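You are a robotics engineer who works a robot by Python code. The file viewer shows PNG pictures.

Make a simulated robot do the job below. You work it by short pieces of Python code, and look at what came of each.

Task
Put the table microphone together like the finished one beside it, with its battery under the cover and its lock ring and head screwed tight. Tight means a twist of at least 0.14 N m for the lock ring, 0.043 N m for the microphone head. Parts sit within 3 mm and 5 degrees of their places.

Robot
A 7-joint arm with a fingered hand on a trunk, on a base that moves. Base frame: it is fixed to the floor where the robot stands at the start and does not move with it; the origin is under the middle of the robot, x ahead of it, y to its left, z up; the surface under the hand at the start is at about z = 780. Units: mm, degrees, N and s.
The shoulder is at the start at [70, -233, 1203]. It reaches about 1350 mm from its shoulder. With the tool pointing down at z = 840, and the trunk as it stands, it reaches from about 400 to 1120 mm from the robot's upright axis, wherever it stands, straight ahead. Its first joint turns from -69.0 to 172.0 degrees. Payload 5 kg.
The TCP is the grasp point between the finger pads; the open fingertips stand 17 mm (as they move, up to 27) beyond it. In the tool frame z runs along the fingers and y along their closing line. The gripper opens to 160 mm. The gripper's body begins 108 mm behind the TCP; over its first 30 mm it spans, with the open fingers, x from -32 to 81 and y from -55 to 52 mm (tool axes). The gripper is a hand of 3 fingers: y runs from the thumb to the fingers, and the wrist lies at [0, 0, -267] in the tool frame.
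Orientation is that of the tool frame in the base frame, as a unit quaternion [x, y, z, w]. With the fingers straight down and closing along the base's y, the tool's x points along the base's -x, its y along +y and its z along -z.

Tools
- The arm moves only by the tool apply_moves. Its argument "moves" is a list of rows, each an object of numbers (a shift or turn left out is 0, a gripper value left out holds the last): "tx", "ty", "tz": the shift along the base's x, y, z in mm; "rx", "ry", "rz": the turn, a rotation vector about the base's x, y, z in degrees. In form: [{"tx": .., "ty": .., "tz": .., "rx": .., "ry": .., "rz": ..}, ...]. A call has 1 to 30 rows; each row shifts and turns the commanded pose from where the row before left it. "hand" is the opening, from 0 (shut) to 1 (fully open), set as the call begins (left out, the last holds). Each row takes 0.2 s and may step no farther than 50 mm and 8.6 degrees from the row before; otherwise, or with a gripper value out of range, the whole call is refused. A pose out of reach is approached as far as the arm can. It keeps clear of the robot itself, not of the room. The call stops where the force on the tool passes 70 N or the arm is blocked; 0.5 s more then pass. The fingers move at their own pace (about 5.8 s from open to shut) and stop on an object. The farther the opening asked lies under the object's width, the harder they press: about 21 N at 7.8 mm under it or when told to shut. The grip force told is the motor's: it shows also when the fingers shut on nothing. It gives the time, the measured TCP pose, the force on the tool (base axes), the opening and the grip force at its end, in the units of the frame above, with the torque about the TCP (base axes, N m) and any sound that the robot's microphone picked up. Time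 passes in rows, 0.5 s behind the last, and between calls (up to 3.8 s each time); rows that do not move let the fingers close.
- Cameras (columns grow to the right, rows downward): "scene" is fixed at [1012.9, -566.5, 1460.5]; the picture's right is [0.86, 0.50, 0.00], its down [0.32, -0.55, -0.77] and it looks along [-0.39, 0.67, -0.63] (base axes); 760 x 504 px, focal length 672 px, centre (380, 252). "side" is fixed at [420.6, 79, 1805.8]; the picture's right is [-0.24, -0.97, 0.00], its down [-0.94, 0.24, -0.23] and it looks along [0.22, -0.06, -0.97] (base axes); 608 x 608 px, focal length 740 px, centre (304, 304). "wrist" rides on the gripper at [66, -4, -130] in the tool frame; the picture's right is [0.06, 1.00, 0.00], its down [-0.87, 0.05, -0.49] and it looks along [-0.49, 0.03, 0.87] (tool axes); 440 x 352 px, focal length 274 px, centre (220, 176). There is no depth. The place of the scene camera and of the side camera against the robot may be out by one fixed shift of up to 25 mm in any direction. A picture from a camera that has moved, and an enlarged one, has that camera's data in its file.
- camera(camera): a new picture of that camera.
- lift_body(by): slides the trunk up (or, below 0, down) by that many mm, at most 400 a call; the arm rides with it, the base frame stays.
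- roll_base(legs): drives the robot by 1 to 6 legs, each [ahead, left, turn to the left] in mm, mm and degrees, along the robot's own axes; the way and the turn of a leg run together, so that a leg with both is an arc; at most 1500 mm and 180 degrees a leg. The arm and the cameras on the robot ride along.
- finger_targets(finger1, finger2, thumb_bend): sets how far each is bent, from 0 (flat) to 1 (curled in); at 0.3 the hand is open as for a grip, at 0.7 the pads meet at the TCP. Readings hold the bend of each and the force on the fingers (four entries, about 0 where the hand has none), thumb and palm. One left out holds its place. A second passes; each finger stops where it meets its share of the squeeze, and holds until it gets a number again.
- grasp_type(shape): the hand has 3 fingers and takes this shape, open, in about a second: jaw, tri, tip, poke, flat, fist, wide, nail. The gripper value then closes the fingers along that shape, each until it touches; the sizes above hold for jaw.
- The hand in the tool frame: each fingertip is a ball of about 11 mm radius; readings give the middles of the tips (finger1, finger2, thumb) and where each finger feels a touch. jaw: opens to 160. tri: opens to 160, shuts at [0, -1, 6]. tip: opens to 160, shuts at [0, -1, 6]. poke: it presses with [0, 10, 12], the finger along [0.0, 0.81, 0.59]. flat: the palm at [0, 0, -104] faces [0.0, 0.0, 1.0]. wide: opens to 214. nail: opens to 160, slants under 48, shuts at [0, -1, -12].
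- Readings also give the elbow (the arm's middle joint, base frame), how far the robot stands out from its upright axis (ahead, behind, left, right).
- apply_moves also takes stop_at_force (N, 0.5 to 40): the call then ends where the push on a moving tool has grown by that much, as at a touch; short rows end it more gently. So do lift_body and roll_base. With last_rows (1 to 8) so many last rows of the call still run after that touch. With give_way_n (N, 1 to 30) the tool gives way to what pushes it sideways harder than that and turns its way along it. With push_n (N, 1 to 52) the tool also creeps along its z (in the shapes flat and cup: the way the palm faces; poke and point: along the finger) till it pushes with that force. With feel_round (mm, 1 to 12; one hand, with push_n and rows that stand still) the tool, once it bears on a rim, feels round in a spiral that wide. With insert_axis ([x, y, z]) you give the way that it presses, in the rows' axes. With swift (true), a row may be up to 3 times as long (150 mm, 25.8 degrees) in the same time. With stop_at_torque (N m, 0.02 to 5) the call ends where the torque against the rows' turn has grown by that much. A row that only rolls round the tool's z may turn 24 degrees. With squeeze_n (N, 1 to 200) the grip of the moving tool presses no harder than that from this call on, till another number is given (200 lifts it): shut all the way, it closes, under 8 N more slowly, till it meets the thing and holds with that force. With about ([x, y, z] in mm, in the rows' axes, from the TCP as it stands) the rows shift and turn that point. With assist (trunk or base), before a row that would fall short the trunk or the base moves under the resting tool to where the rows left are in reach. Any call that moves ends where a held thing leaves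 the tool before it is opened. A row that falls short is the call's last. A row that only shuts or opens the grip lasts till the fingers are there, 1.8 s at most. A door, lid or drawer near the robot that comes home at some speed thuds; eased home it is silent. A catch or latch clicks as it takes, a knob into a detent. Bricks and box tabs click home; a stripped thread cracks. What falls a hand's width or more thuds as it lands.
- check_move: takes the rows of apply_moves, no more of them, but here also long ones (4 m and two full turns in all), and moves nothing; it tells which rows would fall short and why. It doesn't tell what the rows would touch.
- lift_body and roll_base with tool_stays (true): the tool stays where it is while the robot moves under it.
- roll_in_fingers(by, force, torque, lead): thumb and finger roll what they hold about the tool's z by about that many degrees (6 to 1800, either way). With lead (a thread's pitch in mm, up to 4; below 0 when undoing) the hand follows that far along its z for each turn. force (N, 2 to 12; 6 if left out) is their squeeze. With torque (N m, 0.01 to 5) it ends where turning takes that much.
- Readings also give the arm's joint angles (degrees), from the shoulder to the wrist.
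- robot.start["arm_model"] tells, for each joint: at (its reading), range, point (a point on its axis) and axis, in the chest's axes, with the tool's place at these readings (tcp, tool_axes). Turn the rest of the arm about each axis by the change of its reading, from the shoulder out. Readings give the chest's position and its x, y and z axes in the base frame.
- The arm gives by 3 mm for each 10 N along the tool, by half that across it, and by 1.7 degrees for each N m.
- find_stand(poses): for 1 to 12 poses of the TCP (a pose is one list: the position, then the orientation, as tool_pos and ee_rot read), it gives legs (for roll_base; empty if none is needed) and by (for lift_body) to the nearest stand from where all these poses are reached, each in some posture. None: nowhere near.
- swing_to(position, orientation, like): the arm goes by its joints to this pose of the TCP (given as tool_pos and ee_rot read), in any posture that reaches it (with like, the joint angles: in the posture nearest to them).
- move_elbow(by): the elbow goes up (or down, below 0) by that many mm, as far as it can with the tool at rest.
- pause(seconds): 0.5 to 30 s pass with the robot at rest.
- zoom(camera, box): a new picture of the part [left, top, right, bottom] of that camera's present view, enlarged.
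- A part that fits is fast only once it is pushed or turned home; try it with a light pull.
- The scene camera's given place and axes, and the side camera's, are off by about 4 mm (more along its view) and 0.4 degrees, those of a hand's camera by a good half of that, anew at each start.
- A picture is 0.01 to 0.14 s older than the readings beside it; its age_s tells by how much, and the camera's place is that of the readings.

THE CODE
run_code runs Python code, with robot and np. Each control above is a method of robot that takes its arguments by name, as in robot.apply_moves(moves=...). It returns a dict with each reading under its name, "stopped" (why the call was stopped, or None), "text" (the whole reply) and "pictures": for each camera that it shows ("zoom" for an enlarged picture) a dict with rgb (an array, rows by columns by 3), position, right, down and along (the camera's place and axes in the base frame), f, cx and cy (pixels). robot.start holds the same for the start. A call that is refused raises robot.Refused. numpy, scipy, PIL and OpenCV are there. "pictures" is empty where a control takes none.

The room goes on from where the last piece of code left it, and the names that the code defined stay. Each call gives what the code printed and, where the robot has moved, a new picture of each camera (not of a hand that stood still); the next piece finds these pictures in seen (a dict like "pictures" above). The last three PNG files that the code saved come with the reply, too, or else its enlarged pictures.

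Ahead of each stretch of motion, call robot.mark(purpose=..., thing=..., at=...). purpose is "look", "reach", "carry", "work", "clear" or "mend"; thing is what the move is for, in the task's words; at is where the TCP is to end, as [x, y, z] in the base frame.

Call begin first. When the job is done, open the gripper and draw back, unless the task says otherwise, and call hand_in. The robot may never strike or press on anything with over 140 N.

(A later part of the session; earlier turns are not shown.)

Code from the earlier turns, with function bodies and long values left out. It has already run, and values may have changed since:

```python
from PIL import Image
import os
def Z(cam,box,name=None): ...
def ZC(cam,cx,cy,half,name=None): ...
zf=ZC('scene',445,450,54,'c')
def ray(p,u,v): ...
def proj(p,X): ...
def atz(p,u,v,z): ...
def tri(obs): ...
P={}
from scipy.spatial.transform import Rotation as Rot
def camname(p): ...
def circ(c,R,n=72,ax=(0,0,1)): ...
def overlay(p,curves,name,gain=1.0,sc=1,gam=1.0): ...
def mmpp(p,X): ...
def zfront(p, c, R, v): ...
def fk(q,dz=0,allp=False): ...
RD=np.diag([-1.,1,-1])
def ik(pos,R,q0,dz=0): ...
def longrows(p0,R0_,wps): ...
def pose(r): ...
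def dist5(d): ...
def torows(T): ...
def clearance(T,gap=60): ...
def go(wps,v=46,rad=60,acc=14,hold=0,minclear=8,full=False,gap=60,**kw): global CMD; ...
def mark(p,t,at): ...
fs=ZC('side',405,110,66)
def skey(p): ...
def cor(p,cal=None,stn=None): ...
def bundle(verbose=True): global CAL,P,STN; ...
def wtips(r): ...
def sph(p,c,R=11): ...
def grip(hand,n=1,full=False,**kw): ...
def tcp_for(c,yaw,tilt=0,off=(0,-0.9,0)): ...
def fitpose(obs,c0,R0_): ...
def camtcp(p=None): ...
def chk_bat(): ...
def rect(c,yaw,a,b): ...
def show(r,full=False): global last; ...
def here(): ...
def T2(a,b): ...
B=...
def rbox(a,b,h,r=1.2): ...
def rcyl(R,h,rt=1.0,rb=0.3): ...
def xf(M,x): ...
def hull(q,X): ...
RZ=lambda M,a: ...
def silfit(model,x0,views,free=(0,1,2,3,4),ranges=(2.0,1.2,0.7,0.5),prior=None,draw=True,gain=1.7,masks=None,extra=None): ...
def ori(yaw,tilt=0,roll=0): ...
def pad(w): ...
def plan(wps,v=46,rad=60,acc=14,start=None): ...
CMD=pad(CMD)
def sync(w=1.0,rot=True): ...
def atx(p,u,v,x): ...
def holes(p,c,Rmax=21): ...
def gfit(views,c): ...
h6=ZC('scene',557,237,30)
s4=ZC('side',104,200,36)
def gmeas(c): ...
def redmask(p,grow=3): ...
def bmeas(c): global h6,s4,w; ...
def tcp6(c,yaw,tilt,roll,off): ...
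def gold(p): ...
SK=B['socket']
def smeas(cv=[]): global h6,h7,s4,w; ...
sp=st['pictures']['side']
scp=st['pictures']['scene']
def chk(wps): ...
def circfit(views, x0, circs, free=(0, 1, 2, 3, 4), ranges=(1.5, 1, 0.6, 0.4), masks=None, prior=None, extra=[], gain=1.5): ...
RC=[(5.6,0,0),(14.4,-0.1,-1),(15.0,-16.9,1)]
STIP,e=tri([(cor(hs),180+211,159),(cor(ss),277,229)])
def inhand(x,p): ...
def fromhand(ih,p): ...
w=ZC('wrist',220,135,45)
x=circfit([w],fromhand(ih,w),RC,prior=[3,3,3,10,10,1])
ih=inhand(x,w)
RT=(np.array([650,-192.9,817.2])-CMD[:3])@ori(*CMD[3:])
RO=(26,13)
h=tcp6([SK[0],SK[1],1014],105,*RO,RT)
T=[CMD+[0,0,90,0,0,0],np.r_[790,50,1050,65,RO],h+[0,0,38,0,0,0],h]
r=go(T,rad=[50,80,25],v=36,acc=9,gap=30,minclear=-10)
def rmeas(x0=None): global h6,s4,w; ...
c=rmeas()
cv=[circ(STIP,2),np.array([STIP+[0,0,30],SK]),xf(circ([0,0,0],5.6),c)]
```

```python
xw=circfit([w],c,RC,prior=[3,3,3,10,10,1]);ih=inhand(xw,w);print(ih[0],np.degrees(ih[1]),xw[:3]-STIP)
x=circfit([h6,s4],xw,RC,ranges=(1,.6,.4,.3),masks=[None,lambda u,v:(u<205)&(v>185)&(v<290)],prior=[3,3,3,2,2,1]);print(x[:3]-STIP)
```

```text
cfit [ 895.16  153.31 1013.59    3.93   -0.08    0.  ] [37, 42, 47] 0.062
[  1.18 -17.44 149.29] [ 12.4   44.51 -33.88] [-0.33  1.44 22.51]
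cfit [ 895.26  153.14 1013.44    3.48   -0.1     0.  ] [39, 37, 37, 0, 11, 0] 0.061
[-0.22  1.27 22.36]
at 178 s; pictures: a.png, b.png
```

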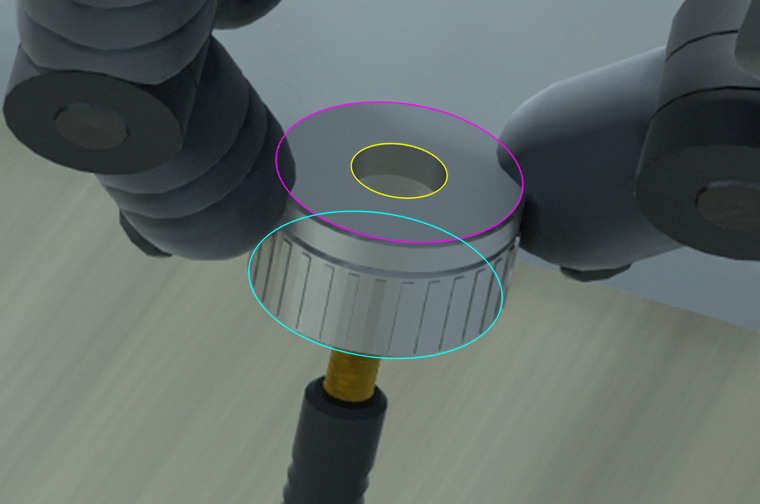

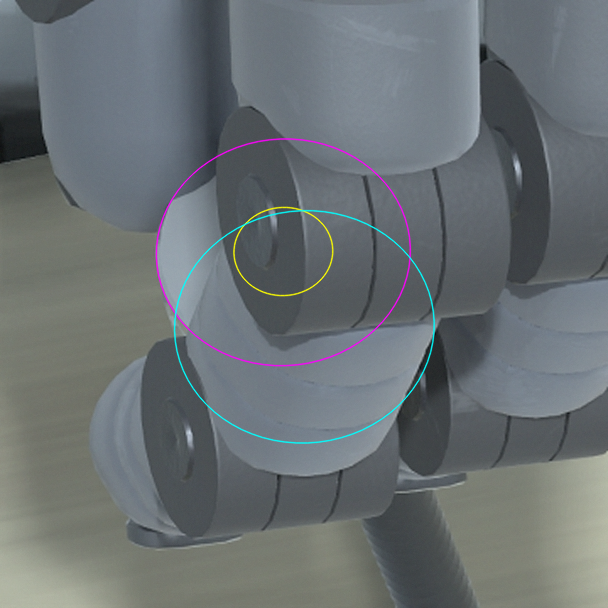

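```python
r=go([CMD+[0.2,-1.55,-5,0,0,0],CMD+[0.2,-1.55,-23,0,0,0]],v=5,acc=2.5,rad=2,minclear=-10)
def rfit():
    global ih,xw
    c=rmeas()
    xw=circfit([w],c,RC,prior=[3,3,3,10,10,1]);ih=inhand(xw,w);print(ih[0],np.degrees(ih[1]),xw[:3]-STIP)
    v0=proj(cor(s4),xw[:3])
    x=circfit([h6,s4],xw,RC,ranges=(2,1.2,.6,.4,.3),masks=[None,lambda u,v:(u<v0[0]-80)&(v>v0[1]-62)&(v<v0[1]+35)],prior=[3,3,3,1,1,1]);print('off',x[:3]-STIP)
    return x
x=rfit()
```

```text
rows 7 clear {'finstem': 184.4, 'finhead': 160.6, 'stem': -5.0}
stopped: None | time_s=179.5 tool_pos=[898.8, 154.6, 996.9] wrist_force=[0.3, -0.1, 0.1] torque=[0.0, 0.02, 0.01] finger_gap=31.7 finger_force=3.6 finger forces=[3.6, 0.0, 0.1, 0.0, 3.5, 0.0] fingertips=[[15.3, 23.9, 8.4], [-14.7, 29.5, 5.8], [0.6, -20.9, 3.6]] joint angles=[113.6, 1.3, -128.9, 61.0, -44.0, 64.1, -23.9]
  extra {'touch': [[11.9, 15.9, 8.1], None, [3.7, -11.0, 5.8]], "joints allow a turn about the tool's z of": [220.0, -180.0]}
  pos-cmd [-0.15 -1.46 -1.1 ] cam-cmd [-1.2  -1.02 -1.26] rot err [ 0.32 -0.18 -0.17] tips [[875.8, 138.1, 988.2], [867.2, 162.5, 1004.7], [917.5, 160.7, 988.9]]
cfit [894.79 149.84 989.42   3.49  -0.23   0.  ] [39, 39, 45] 0.068
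[  1.19 -17.38 149.35] [ 12.46  44.75 -33.54] [-0.7  -2.03 -1.66]
cfit [895.41 149.72 990.5    3.4   -0.32   0.  ] [39, 36, 42, 0, 12, 0] 0.073
off [-0.08 -2.15 -0.58]
at 179 s; pictures: scene, wrist, side, a.png, b.png
```

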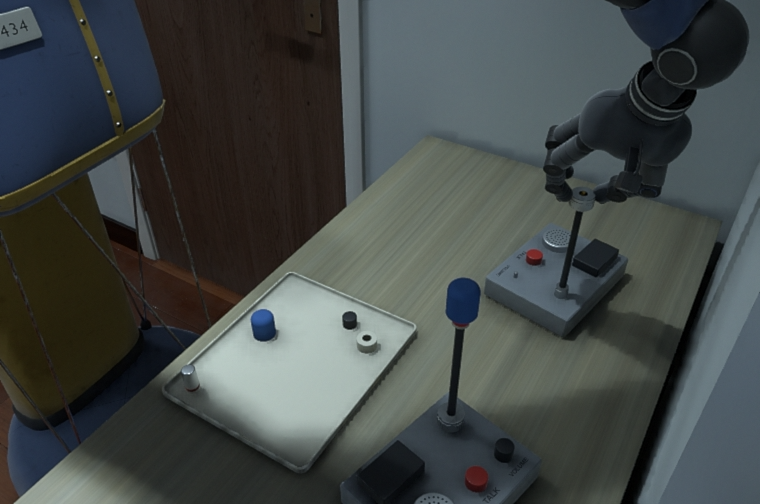

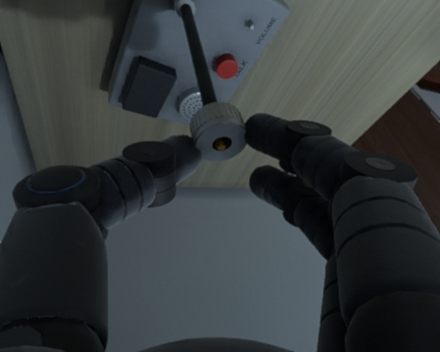

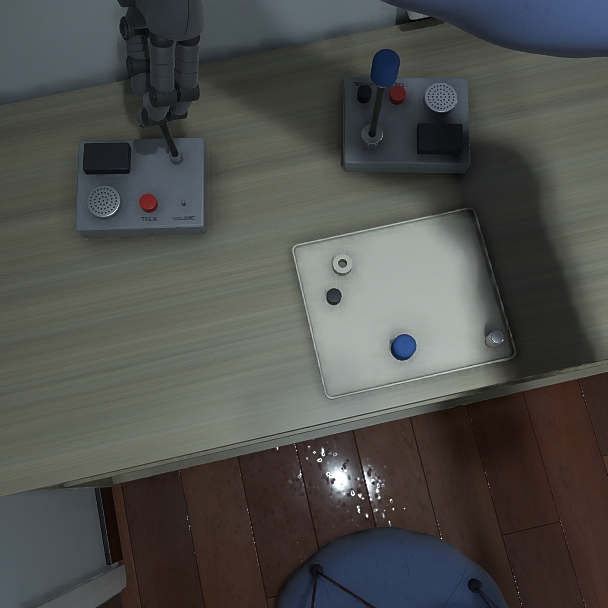

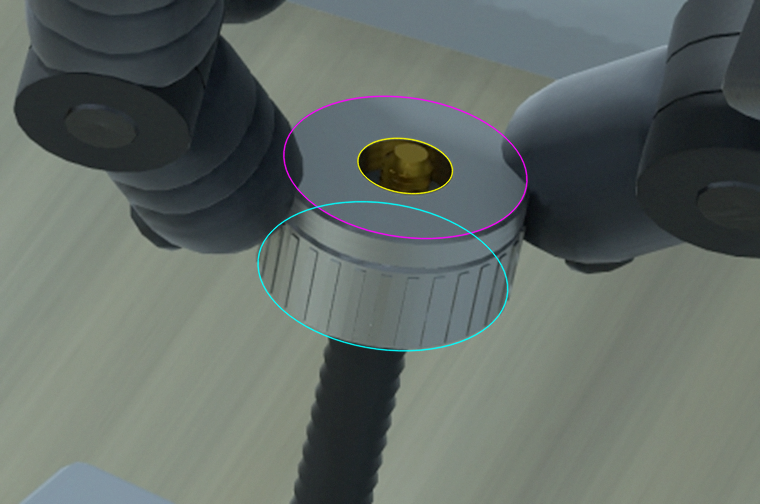

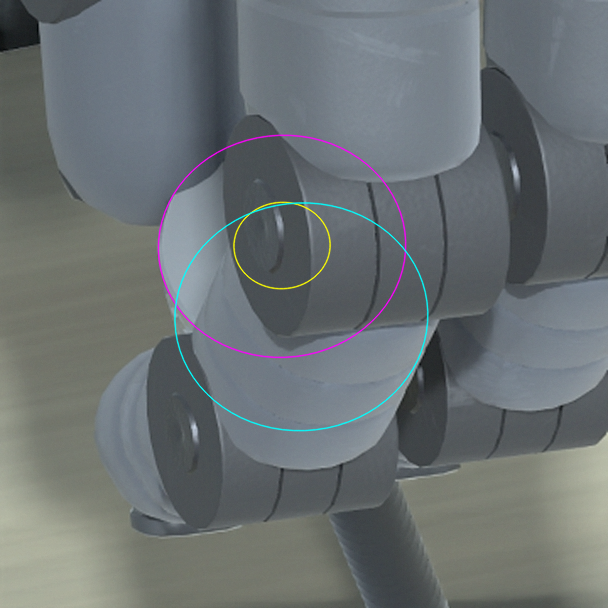

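```python
r=go([CMD+[0.1,1.15,-0.3,0,0,0],CMD+[0.1,1.15,-8,0,0,0]],v=1.0,acc=1,rad=0.3,minclear=-10,stop_at_force=2)
x=rfit()
```

```text
rows 10 clear {'finstem': 182.4, 'finhead': 159.9, 'stem': -5.0}
stopped: None | time_s=182.1 tool_pos=[898.9, 157.9, 990.5] wrist_force=[-0.6, 2.0, 0.2] torque=[0.05, 0.01, 0.0] finger_gap=31.7 finger_force=3.8 finger forces=[3.3, 0.1, 0.1, 0.0, 3.9, 0.0] fingertips=[[15.3, 23.9, 8.4], [-14.7, 29.5, 5.8], [0.6, -19.3, 4.0]] joint angles=[113.1, 1.3, -128.9, 61.0, -43.9, 63.7, -23.8]
  extra {'touch': [[12.6, 16.2, 6.8], None, [4.5, -10.5, 5.3]], "joints allow a turn about the tool's z of": [220.0, -180.0]}
  pos-cmd [-0.15  0.69  0.5 ] cam-cmd [-0.49  1.06  0.29] rot err [ 0.49 -0.13 -0.26] tips [[875.9, 141.5, 981.8], [867.3, 165.8, 998.3], [916.0, 163.7, 982.5]]
cfit [895.42 152.51 983.13  11.2    3.41   0.  ] [35, 41, 46] 0.063
[  1.37 -17.24 148.92] [ 11.18  39.46 -40.01] [-0.07  0.64 -7.96]
cfit [895.73 151.38 983.1   10.39   2.82   0.  ] [35, 38, 47, 0, 8, 0] 0.077
off [ 0.25 -0.49 -7.98]
at 182 s; pictures: scene, wrist, side, a.png, b.png
```

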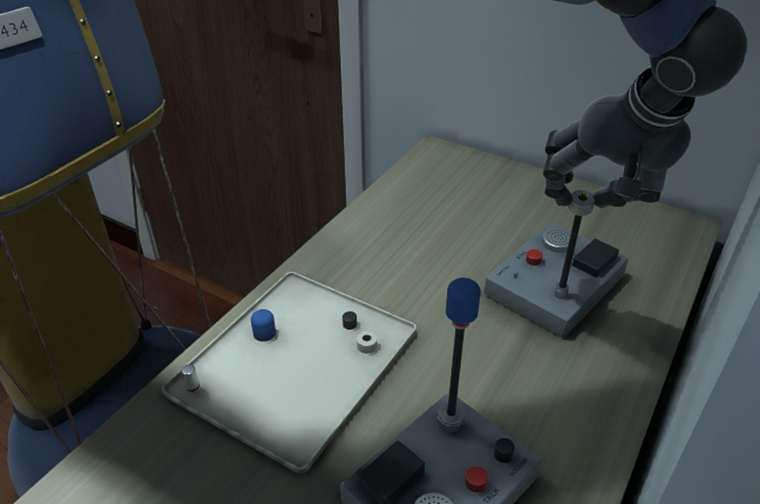

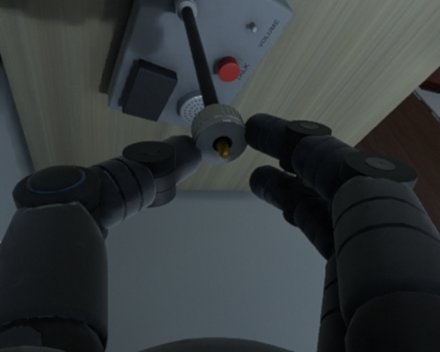

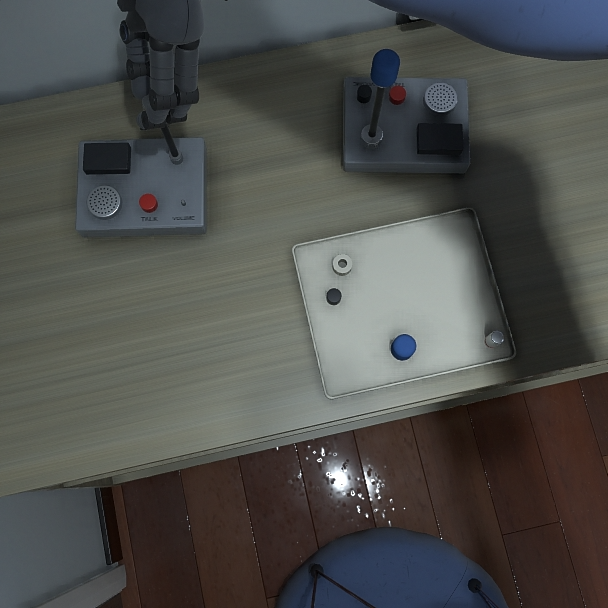

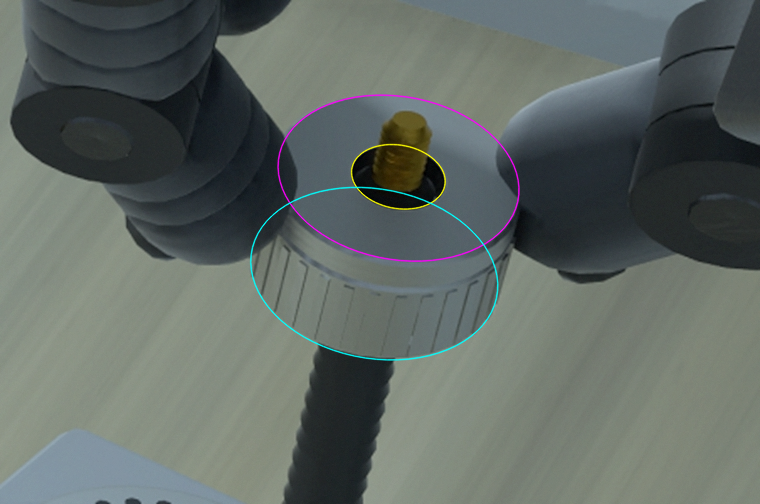

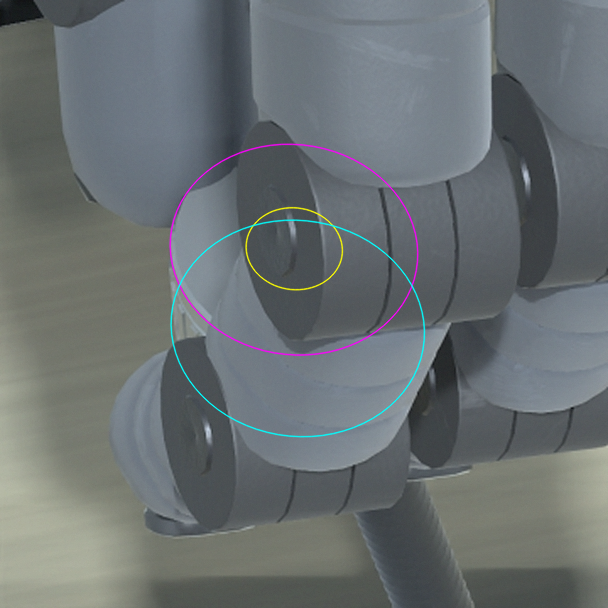

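```python
r=go([CMD+[-0.15,0.8,-1.5,0,0,0],CMD+[-0.15,0.9,-125,0,0,0]],v=5,acc=2,rad=1,minclear=-10,stop_at_force=4)
x=rfit()
hh=ZC('scene',585,215,85);overlay(hh,[],'c',1.8,gam=0.85)
```

```text
rows 28 clear {'finstem': 162.1, 'finhead': 141.7, 'stem': -5.0}
stopped: None | time_s=188.0 tool_pos=[898.7, 157.3, 863.5] wrist_force=[-0.8, -0.3, -0.2] torque=[0.02, 0.0, 0.0] finger_gap=31.6 finger_force=3.3 finger forces=[3.6, 0.1, 0.0, 0.0, 3.5, 0.0] fingertips=[[15.3, 23.9, 8.4], [-14.7, 29.5, 5.8], [0.3, -21.5, 4.8]] joint angles=[105.0, 1.0, -129.6, 60.1, -41.0, 57.1, -25.0]
  extra {'touch': [[11.5, 15.2, 6.6], None, [4.1, -11.1, 4.6]], "joints allow a turn about the tool's z of": [230.0, -170.0]}
  pos-cmd [-0.2  -0.81 -1.5 ] cam-cmd [-1.13 -0.12 -2.05] rot err [ 0.48 -0.16 -0.19] tips [[875.7, 140.9, 854.8], [867.1, 165.2, 871.3], [917.5, 164.2, 854.4]]
cfit [894.65 152.74 855.8    6.19   0.64   0.  ] [30, 27, 39] 0.075
[  1.28 -17.07 149.27] [ 12.32  43.09 -35.7 ] [  -0.84    0.87 -135.28]
cfit [895.59 151.98 857.31   5.52   1.15   0.  ] [31, 30, 43, 0, 9, 0] 0.073
off [   0.11    0.11 -133.78]
at 188 s; pictures: scene, wrist, side, a.png, b.png, c.png
```

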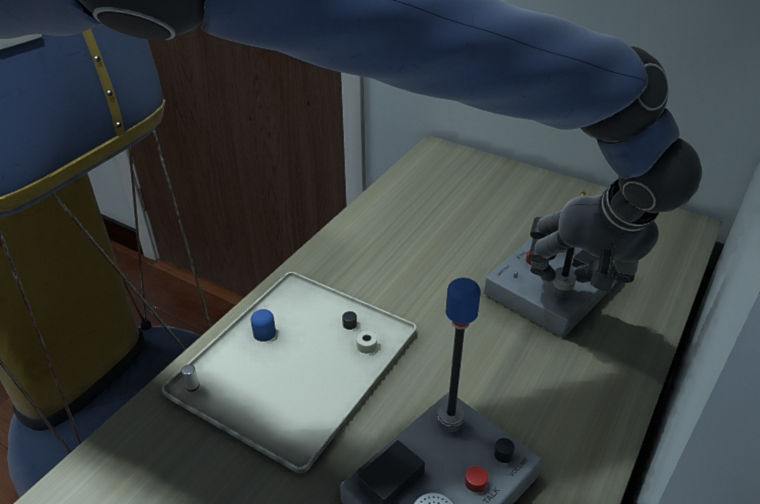

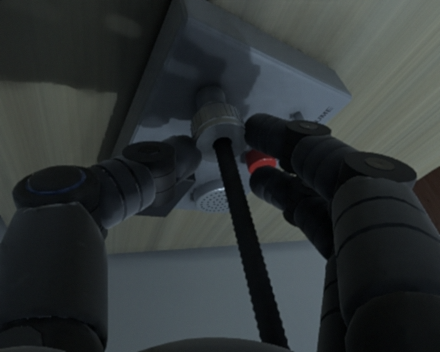

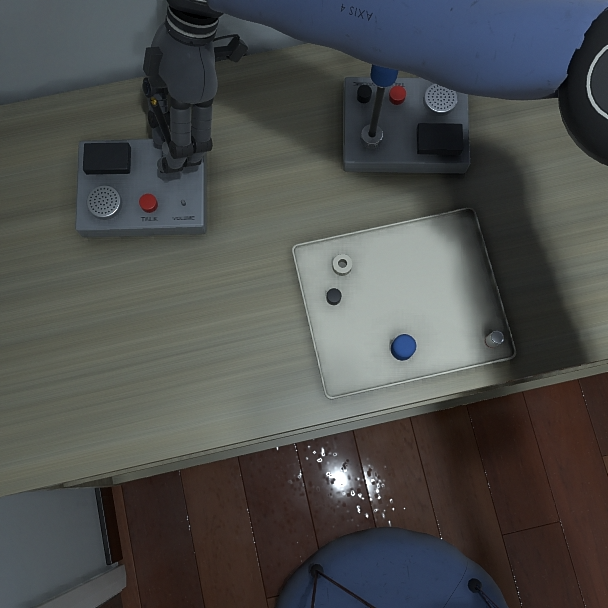

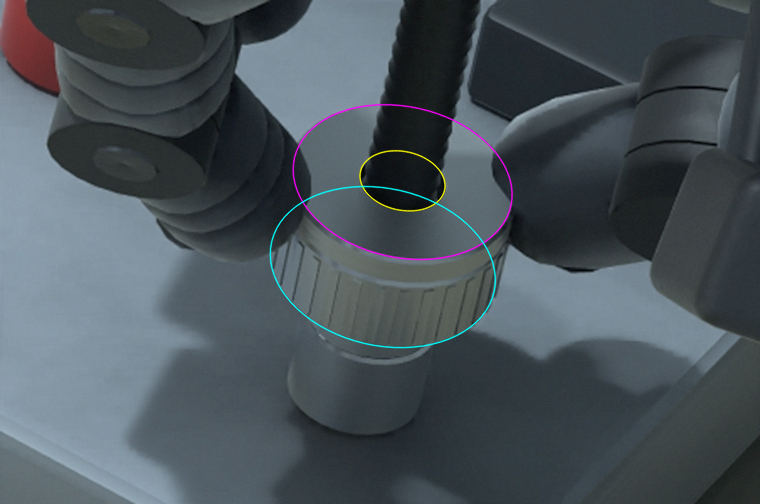

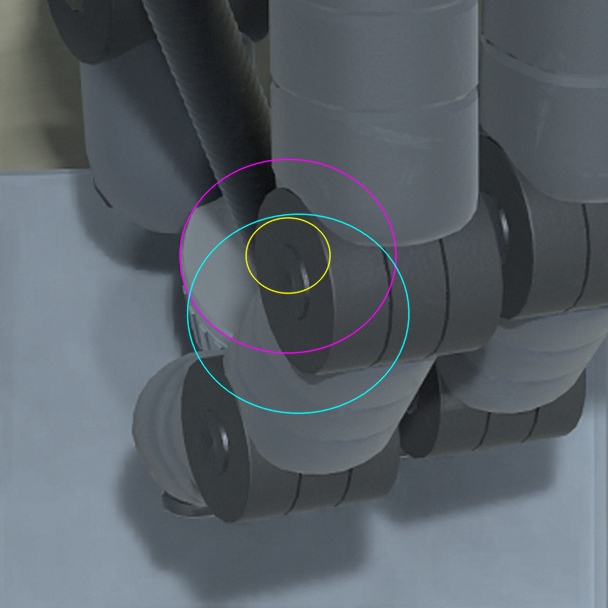

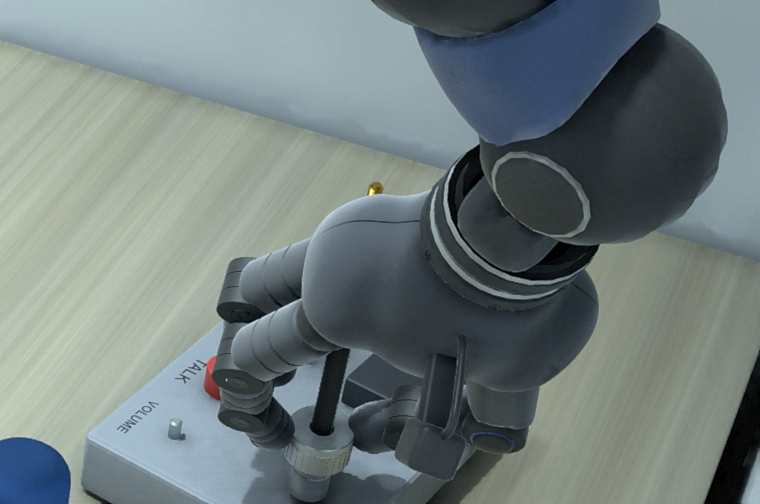

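```python
c0=CMD[:3]+ori(*CMD[3:])@RT
RO=(25,13)
r=go([tcp6(c0+[0,-0.2,-4],105,*RO,RT),tcp6(c0+[0,-0.2,-14.5],105,*RO,RT)],v=1.5,acc=1.5,rad=1,minclear=-10,stop_at_force=2.5)
x=rfit()
```

```text
rows 12 clear {'finstem': 161.9, 'finhead': 141.7, 'stem': -5.0}
stopped: stopped in row 12: the force on the tool changed by as much as was asked; the commanded pose now lies on the row's line, as far along as the tool got | time_s=191.0 tool_pos=[898.0, 156.4, 851.5] wrist_force=[0.8, 1.5, -0.5] torque=[0.01, -0.02, 0.04] finger_gap=31.6 finger_force=3.4 finger forces=[3.0, 0.0, 0.1, 0.1, 4.6, 0.0] fingertips=[[15.3, 23.9, 8.4], [-14.8, 38.9, 7.0], [0.3, -21.5, 4.8]] joint angles=[104.6, 0.2, -130.6, 59.7, -41.1, 56.8, -25.4]
  extra {'touch': [[12.4, 15.1, 9.2], None, [3.8, -11.9, 4.8]], "joints allow a turn about the tool's z of": [230.0, -170.0]}
  pos-cmd [-0.85 -1.64  1.08] cam-cmd [-0.73 -1.32 -0.07] rot err [ 0.23 -0.01 -0.09] tips [[875.1, 139.7, 843.1], [857.1, 162.4, 860.2], [916.8, 163.3, 842.3]]
cfit [895.06 151.85 842.98   0.39  -0.03   0.  ] [28, 27, 44] 0.064
[  0.72 -16.86 149.88] [ 11.5   45.98 -32.19] [  -0.42   -0.02 -148.11]
cfit [895.27 152.52 844.22   0.31  -0.94   0.  ] [28, 30, 50, 0, 12, 0] 0.089
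off [  -0.21    0.64 -146.86]
at 191 s; pictures: scene, wrist, side, a.png, b.png
```

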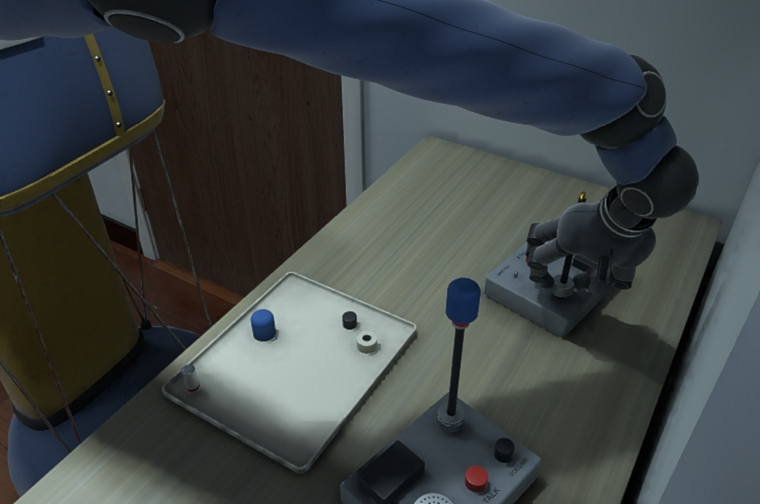

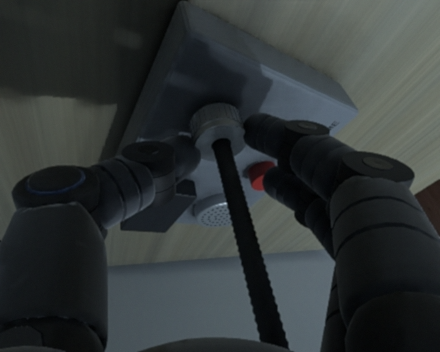

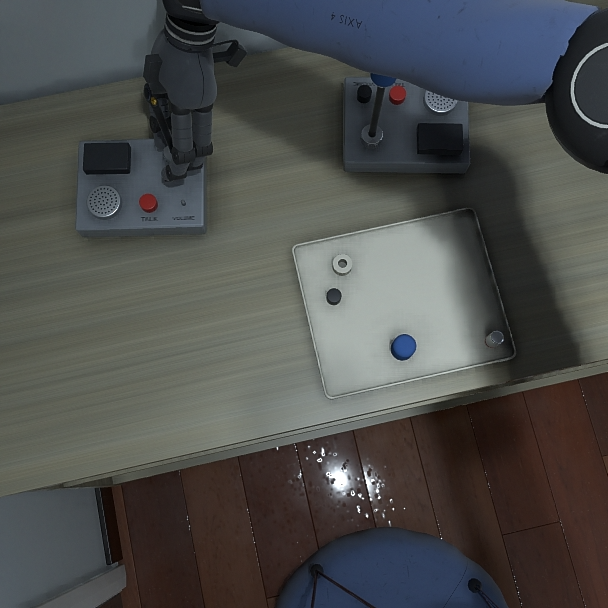

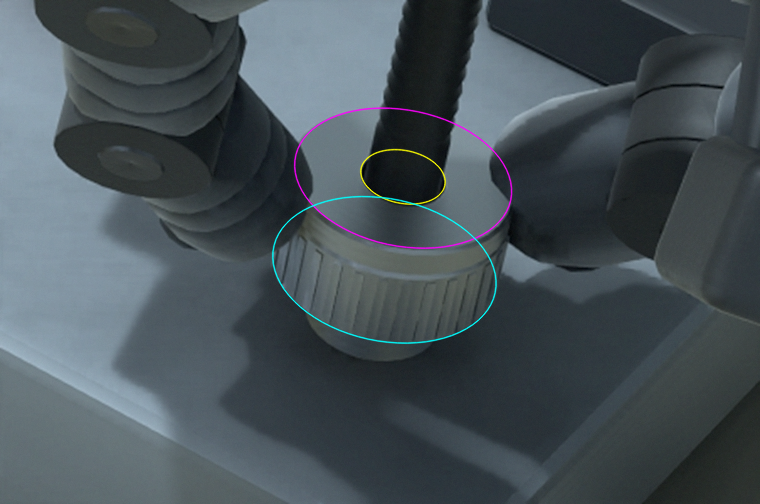

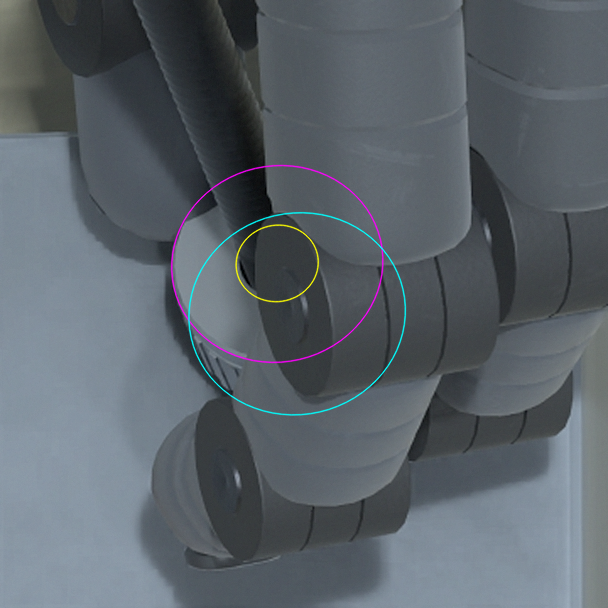

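```python
CMD[2]=here()[2]
def arc(yaw1,dz=0,off=None,step=6,acc=2.5,hold=0,shift=(0,0),ro=None,**kw):
    global CMD
    off=RT if off is None else off
    c0=CMD[:3]+ori(*CMD[3:])@np.array(off);L=abs(yaw1-CMD[3]);n=1
    while True:
        k=np.arange(n);vv=np.minimum(step,np.minimum(acc*(k+0.8),acc*(n-k-0.3)))
        if vv.sum()>=L: break
        n+=1
    f=np.r_[0,np.cumsum(vv)/vv.sum()]
    ro=CMD[4:] if ro is None else np.array(ro)
    T=np.array([tcp6(c0+t*np.array([shift[0],shift[1],dz]),CMD[3]+t*(yaw1-CMD[3]),*(CMD[4:]+t*(ro-CMD[4:])),off) for t in f])
    rows=torows(T)+[{'tx':0}]*hold;assert len(rows)<=30,len(rows)
    r=robot.apply_moves(moves=rows,**kw);CMD=T[-1].copy()
    if r['stopped']:
        a=Rot.from_matrix(pose(r)[1]@RD.T).as_euler('ZXY',degrees=True)[0];a=T[:,3].mean()+(a-T[:,3].mean()+180)%360-180
        t=(a-T[0,3])/(T[-1,3]-T[0,3]);CMD=np.array([np.interp(t,f,T[:,j]) for j in range(6)]);print('stopped at yaw',a)
    show(r);return r
def ringz():
    global w,h6,s4
    w=ZC('wrist',215,115,62);h6=ZC('scene',563,286,21);s4=ZC('side',141,185,72)
    xw=circfit([w],np.r_[fromhand(ih,w)[:3],0,0,0],RC,prior=[3,3,3,5,5,1]);print('in hand',inhand(xw,w)[0])
    overlay(h6,[circ([SK[0],SK[1],z],15) for z in(827.3,825,822.8)]+[circ([SK[0],SK[1],818.7],9)],'b',1.8,gam=0.85)
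    overlay(s4,[circ(B['vol'],2),circ(B['spk']+[0,0,7],18),circ(B['talk']+[0,0,5.4],12)],'c',1.6)
    return xw
mark('work','lock ring',tcp6([SK[0],SK[1],840],-50,*RO,RT))
r=arc(-50,dz=-1.6,step=5.8)
xw=ringz()
```

```text
stopped: None | time_s=197.0 tool_pos=[894.5, 143.9, 848.3] wrist_force=[0.1, 4.3, 3.0] torque=[0.07, -0.02, 0.03] finger_gap=31.8 finger_force=4.0 finger forces=[6.2, 0.0, 0.0, 0.1, 2.2, 0.0] fingertips=[[15.6, 25.5, 8.9], [-14.7, 39.7, 6.8], [0.2, -18.8, 4.3]] joint angles=[104.9, -3.9, -116.6, 79.8, -73.7, -7.5, 136.9]
  extra {'touch': [[12.2, 17.0, 8.9], None, [4.7, -9.5, 3.9]], "joints allow a turn about the tool's z of": [40.0, -320.0]}
  pos-cmd [-0.59 -1.6  -1.03] cam-cmd [-1.2  -0.89 -0.09] rot err [ 0.36 -0.22 -0.4 ] tips [[909.6, 169.9, 840.0], [934.6, 156.0, 857.5], [882.2, 131.6, 840.1]]
cfit [896.84 151.49 843.53   0.    -0.24   0.  ] [29, 34, 47] 0.056
in hand [  3.53 -15.87 149.77]
at 197 s; pictures: scene, wrist, side, a.png, b.png, c.png
```

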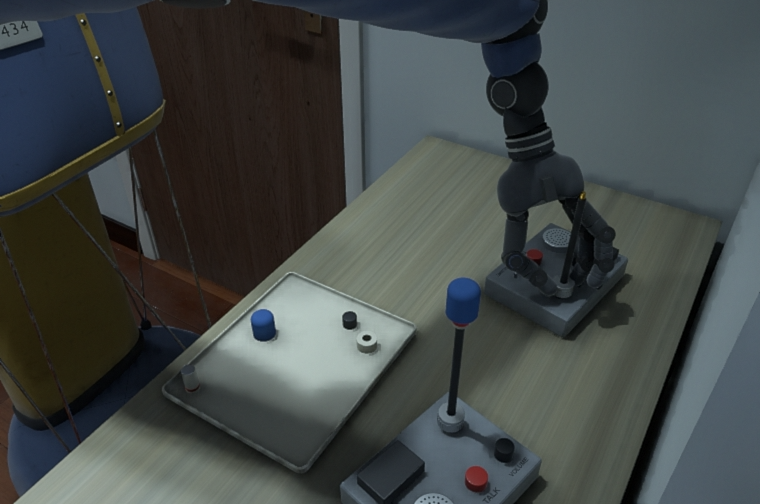

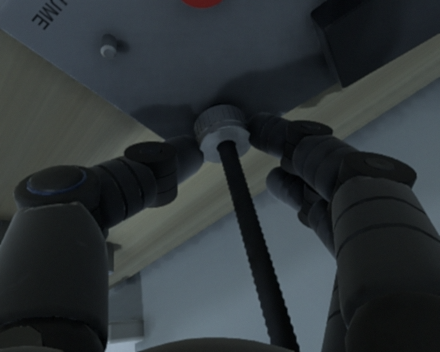

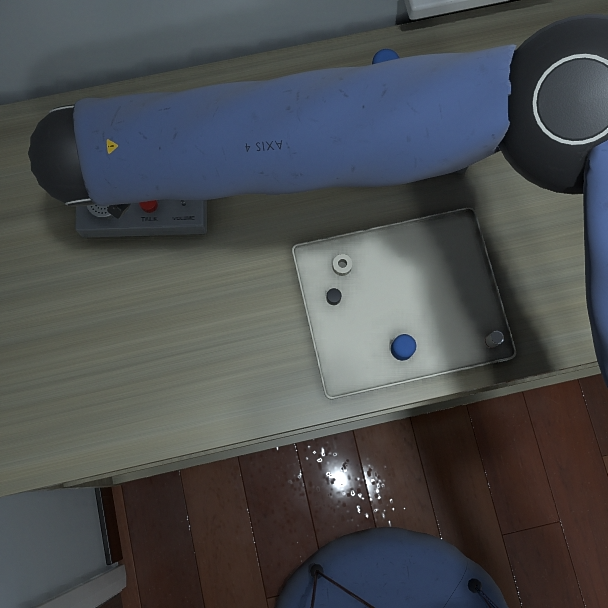

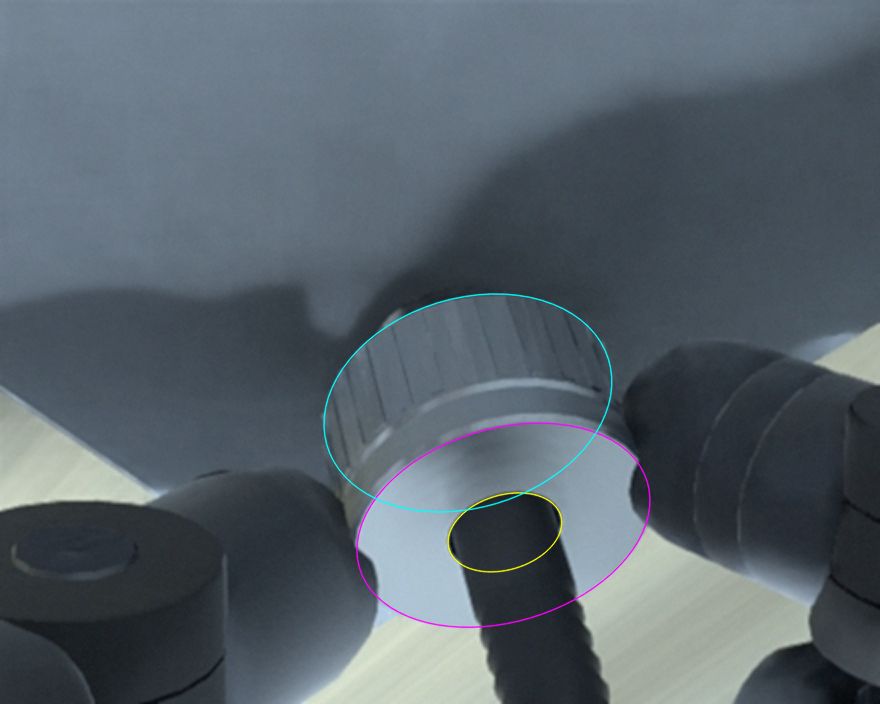

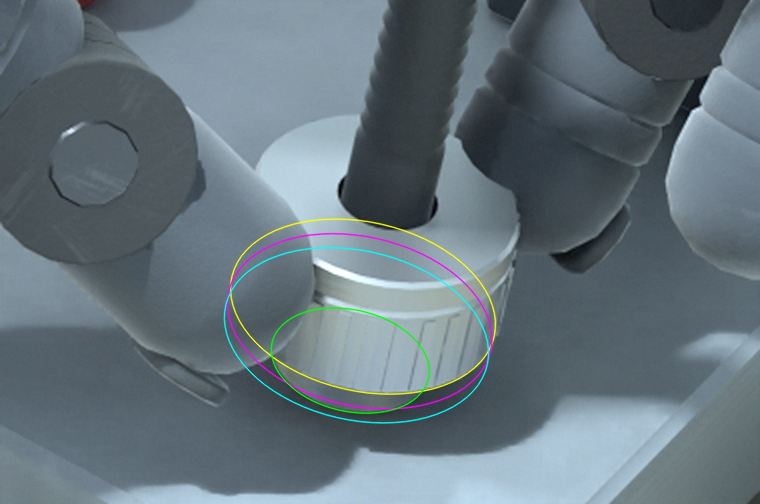

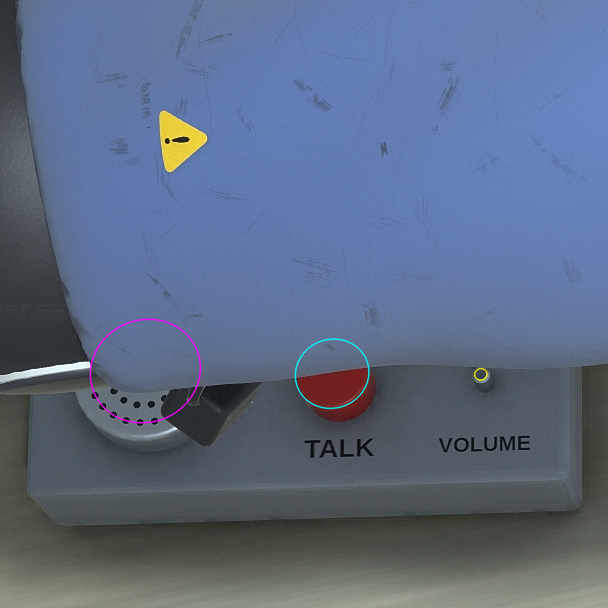

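```python
import glob,json
fl_=sorted(glob.glob('*zoom*')+glob.glob('*/*zoom*'),key=os.path.getmtime);print(len(fl_),fl_[-10:])
im=Image.open(fl_[-6]);print(im.size,im.info)
x=circfit([h6],np.r_[SK[:2],844.3,0,0,0],RC,free=(2,),ranges=(1,.6,.3))
xf2=circfit([zf,fs],np.r_[P['fring'],0,0,0],RC,free=(0,1,2),ranges=(1,.6,.3))
```

```text
370 ['pics/005_zoom.json', 'pics/015_zoom.png', 'pics/124_zoom.png', 'pics/178_zoom.png', 'pics/341_zoom.png', 'pics/404_zoom.json', 'pics/372_zoom.json', 'pics/294_zoom.png', 'pics/331_zoom.png', 'pics/123_zoom.png']
(760, 504) {}
cfit [895.43 151.89 844.22   0.     0.     0.  ] [26, 27, 37] 0.097
cfit [ 855.7  -121.85  840.61    0.      0.      0.  ] [26, 30, 45, 28, 36, 39] 0.081
at 197 s; pictures: a.png, b.png
```

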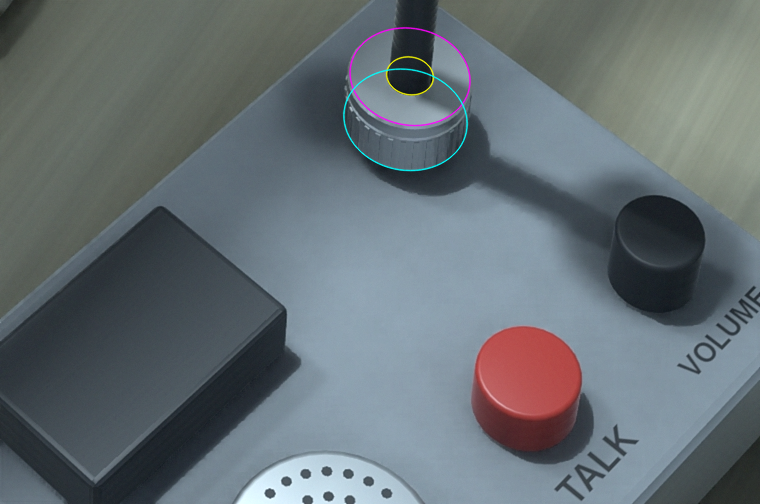

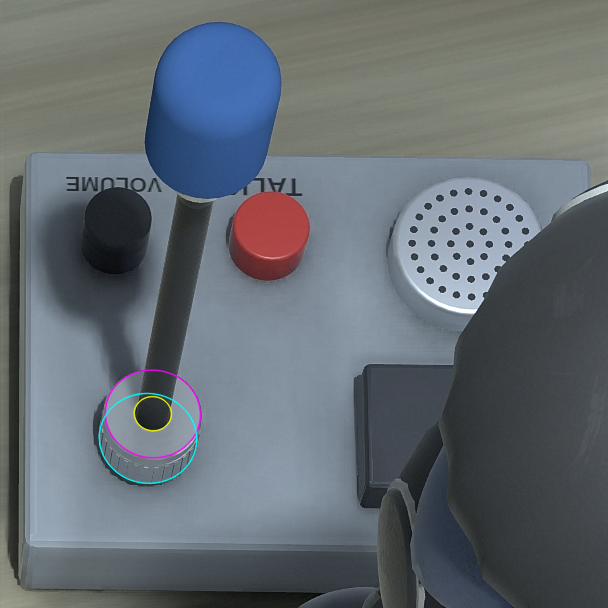

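```python
fl_=sorted(glob.glob('pics/*_zoom.png'))
def loadp(f):
    j=json.load(open(f[:-4]+'.json'));p={k:(np.array(v) if isinstance(v,list) else v) for k,v in j.items()};p['rgb']=np.array(Image.open(f).convert('RGB'));return p
pp=[loadp(f) for f in fl_[-6:]];print(fl_[-6:],[p['rgb'].shape for p in pp])
x=circfit([pp[1]],np.r_[SK[:2],844.3,0,0,0],RC,free=(0,2),ranges=(1,.6,.3))
x=circfit([h6],np.r_[SK[:2],844.3,0,0,0],RC,free=(0,2),ranges=(1,.6,.3))
A=np.concatenate([pp[0]['rgb'][120:330,130:350],pp[3]['rgb'][120:330,130:350]],1)
Image.fromarray(np.clip(A*2.6,0,255).astype(np.uint8)).resize((1320,630),Image.BICUBIC).save('b.png')
```

```text
['pics/397_zoom.png', 'pics/398_zoom.png', 'pics/399_zoom.png', 'pics/404_zoom.png', 'pics/405_zoom.png', 'pics/406_zoom.png'] [(352, 440, 3), (504, 760, 3), (608, 608, 3), (352, 440, 3), (504, 760, 3), (608, 608, 3)]
cfit [895.47 151.89 844.8    0.     0.     0.  ] [32, 29, 46] 0.112
cfit [895.48 151.89 844.26   0.     0.     0.  ] [26, 25, 37] 0.086
at 197 s; pictures: a.png, b.png
```

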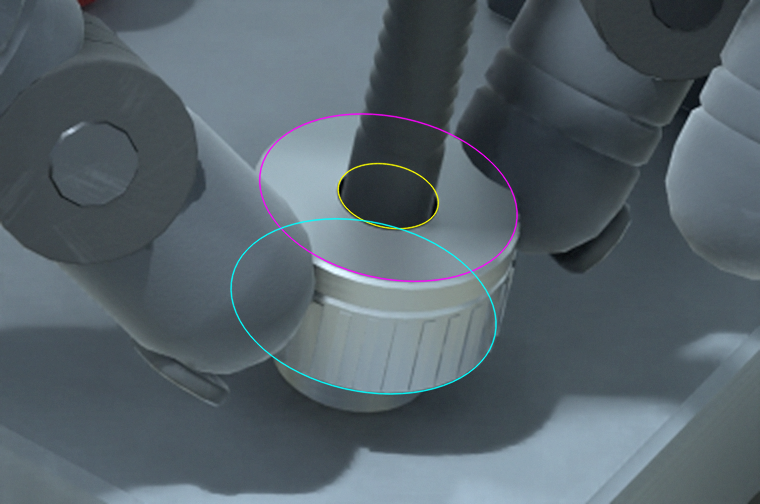

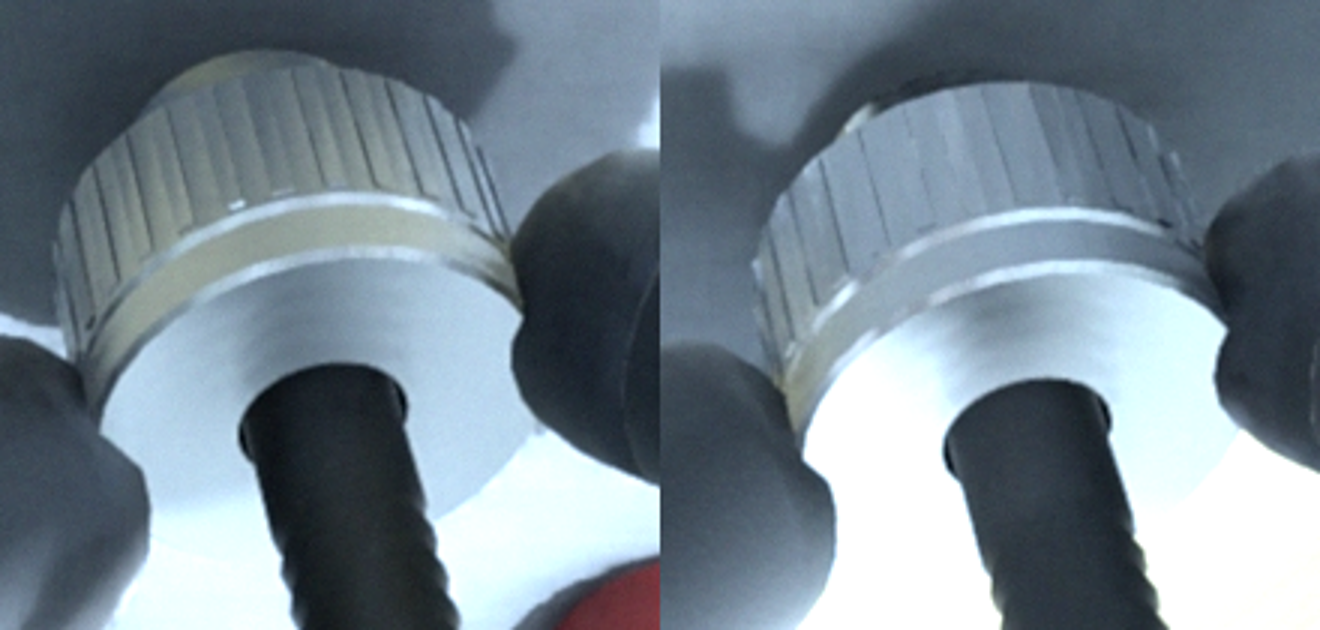

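```python
PV=np.array([7.9,1.5,5.4]);RO=(26,10)
cc=CMD[:3]+ori(*CMD[3:])@RT;print(cc-SK)
CEN=np.array([SK[0]+0.9,SK[1]+1.6])
chk([tcp6([*CEN,840],y,*RO,PV) for y in(-20,20,60,90,115,90,60,20,-20,-45,-60)])
def back(yaw1,zc):
    c0=CMD[:3]+ori(*CMD[3:])@PV
    return arc(yaw1,dz=zc-c0[2],off=PV,step=8.4,acc=3,shift=CEN-c0[:2],ro=RO)
r=grip(36/160,squeeze_n=14)
r=back(112,839.8)
r=grip(14/160)
w=ZC('wrist',215,115,62);overlay(w,[],'a',2.2,sc=2)
```

```text
[0.15 0.3  9.59]
every row is in reach
fingertips at the last pose, as now bent (base frame): [[914.0, 169.0, 837.0], [938.0, 152.0, 854.0], [881.0, 136.0, 840.0]]
stopped: None | time_s=198.3 tool_pos=[895.9, 144.9, 848.3] wrist_force=[-0.1, 0.3, -0.2] torque=[0.02, 0.0, 0.01] finger_gap=36.1 finger_force=0.0 finger forces=[0.1, 0.1, 0.0, 0.0, 0.0, 0.0] fingertips=[[14.4, 29.9, 8.5], [-14.0, 32.1, 7.6], [-0.3, -28.1, 4.7]] joint angles=[104.8, -3.9, -116.6, 79.7, -73.8, -7.6, 136.7]
  extra {'mean force': [0.1, 1.61, 0.41], "joints allow a turn about the tool's z of": [40.0, -320.0]}
  pos-cmd [ 0.81 -0.6  -1.03] cam-cmd [ 0.83 -1.2  -1.78] rot err [ 0.35 -0.09 -0.15] tips [[914.6, 172.9, 841.8], [930.3, 152.8, 854.7], [877.1, 126.3, 837.8]]
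stopped: None | time_s=203.2 tool_pos=[897.3, 157.2, 846.3] wrist_force=[0.6, -0.2, -0.7] torque=[-0.01, -0.02, 0.01] finger_gap=36.0 finger_force=0.0 finger forces=[0.0, 0.0, 0.1, 0.1, 0.0, 0.0] fingertips=[[15.4, 29.0, 6.5], [-15.2, 28.8, 7.0], [0.6, -30.2, 5.4]] joint angles=[106.3, -0.9, -136.0, 61.1, -31.5, 58.6, -25.7]
  extra {"joints allow a turn about the tool's z of": [230.0, -160.0]}
  pos-cmd [ 0.03 -1.77 -1.43] cam-cmd [ 0.06 -0.35 -1.68] rot err [ 0.35 -0.14  0.03] tips [[872.9, 135.5, 838.7], [864.8, 162.1, 851.6], [923.4, 169.8, 836.2]]
stopped: None | time_s=204.5 tool_pos=[897.3, 157.5, 846.1] wrist_force=[0.6, 1.6, -0.4] torque=[0.02, 0.01, -0.02] finger_gap=20.9 finger_force=6.8 finger forces=[5.3, 0.1, 0.0, 0.0, 6.5, 0.0] fingertips=[[15.0, 23.9, 6.8], [-15.4, 13.7, 3.8], [0.6, -21.2, 3.5]] joint angles=[106.3, -0.9, -136.0, 61.1, -31.6, 58.6, -25.6]
  extra {'mean force': [0.0, 0.03, -0.2], 'touch': [[14.0, 16.5, 5.4], None, [3.2, -11.6, 4.4]], "joints allow a turn about the tool's z of": [230.0, -160.0]}
  pos-cmd [ 0.03 -1.47 -1.63] cam-cmd [-0.1  -0.09 -1.67] rot err [ 0.31  0.04 -0.09] tips [[877.3, 138.2, 837.7], [879.5, 167.0, 851.8], [915.7, 166.0, 839.1]]
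at 204 s; pictures: scene, wrist, side, a.png
```

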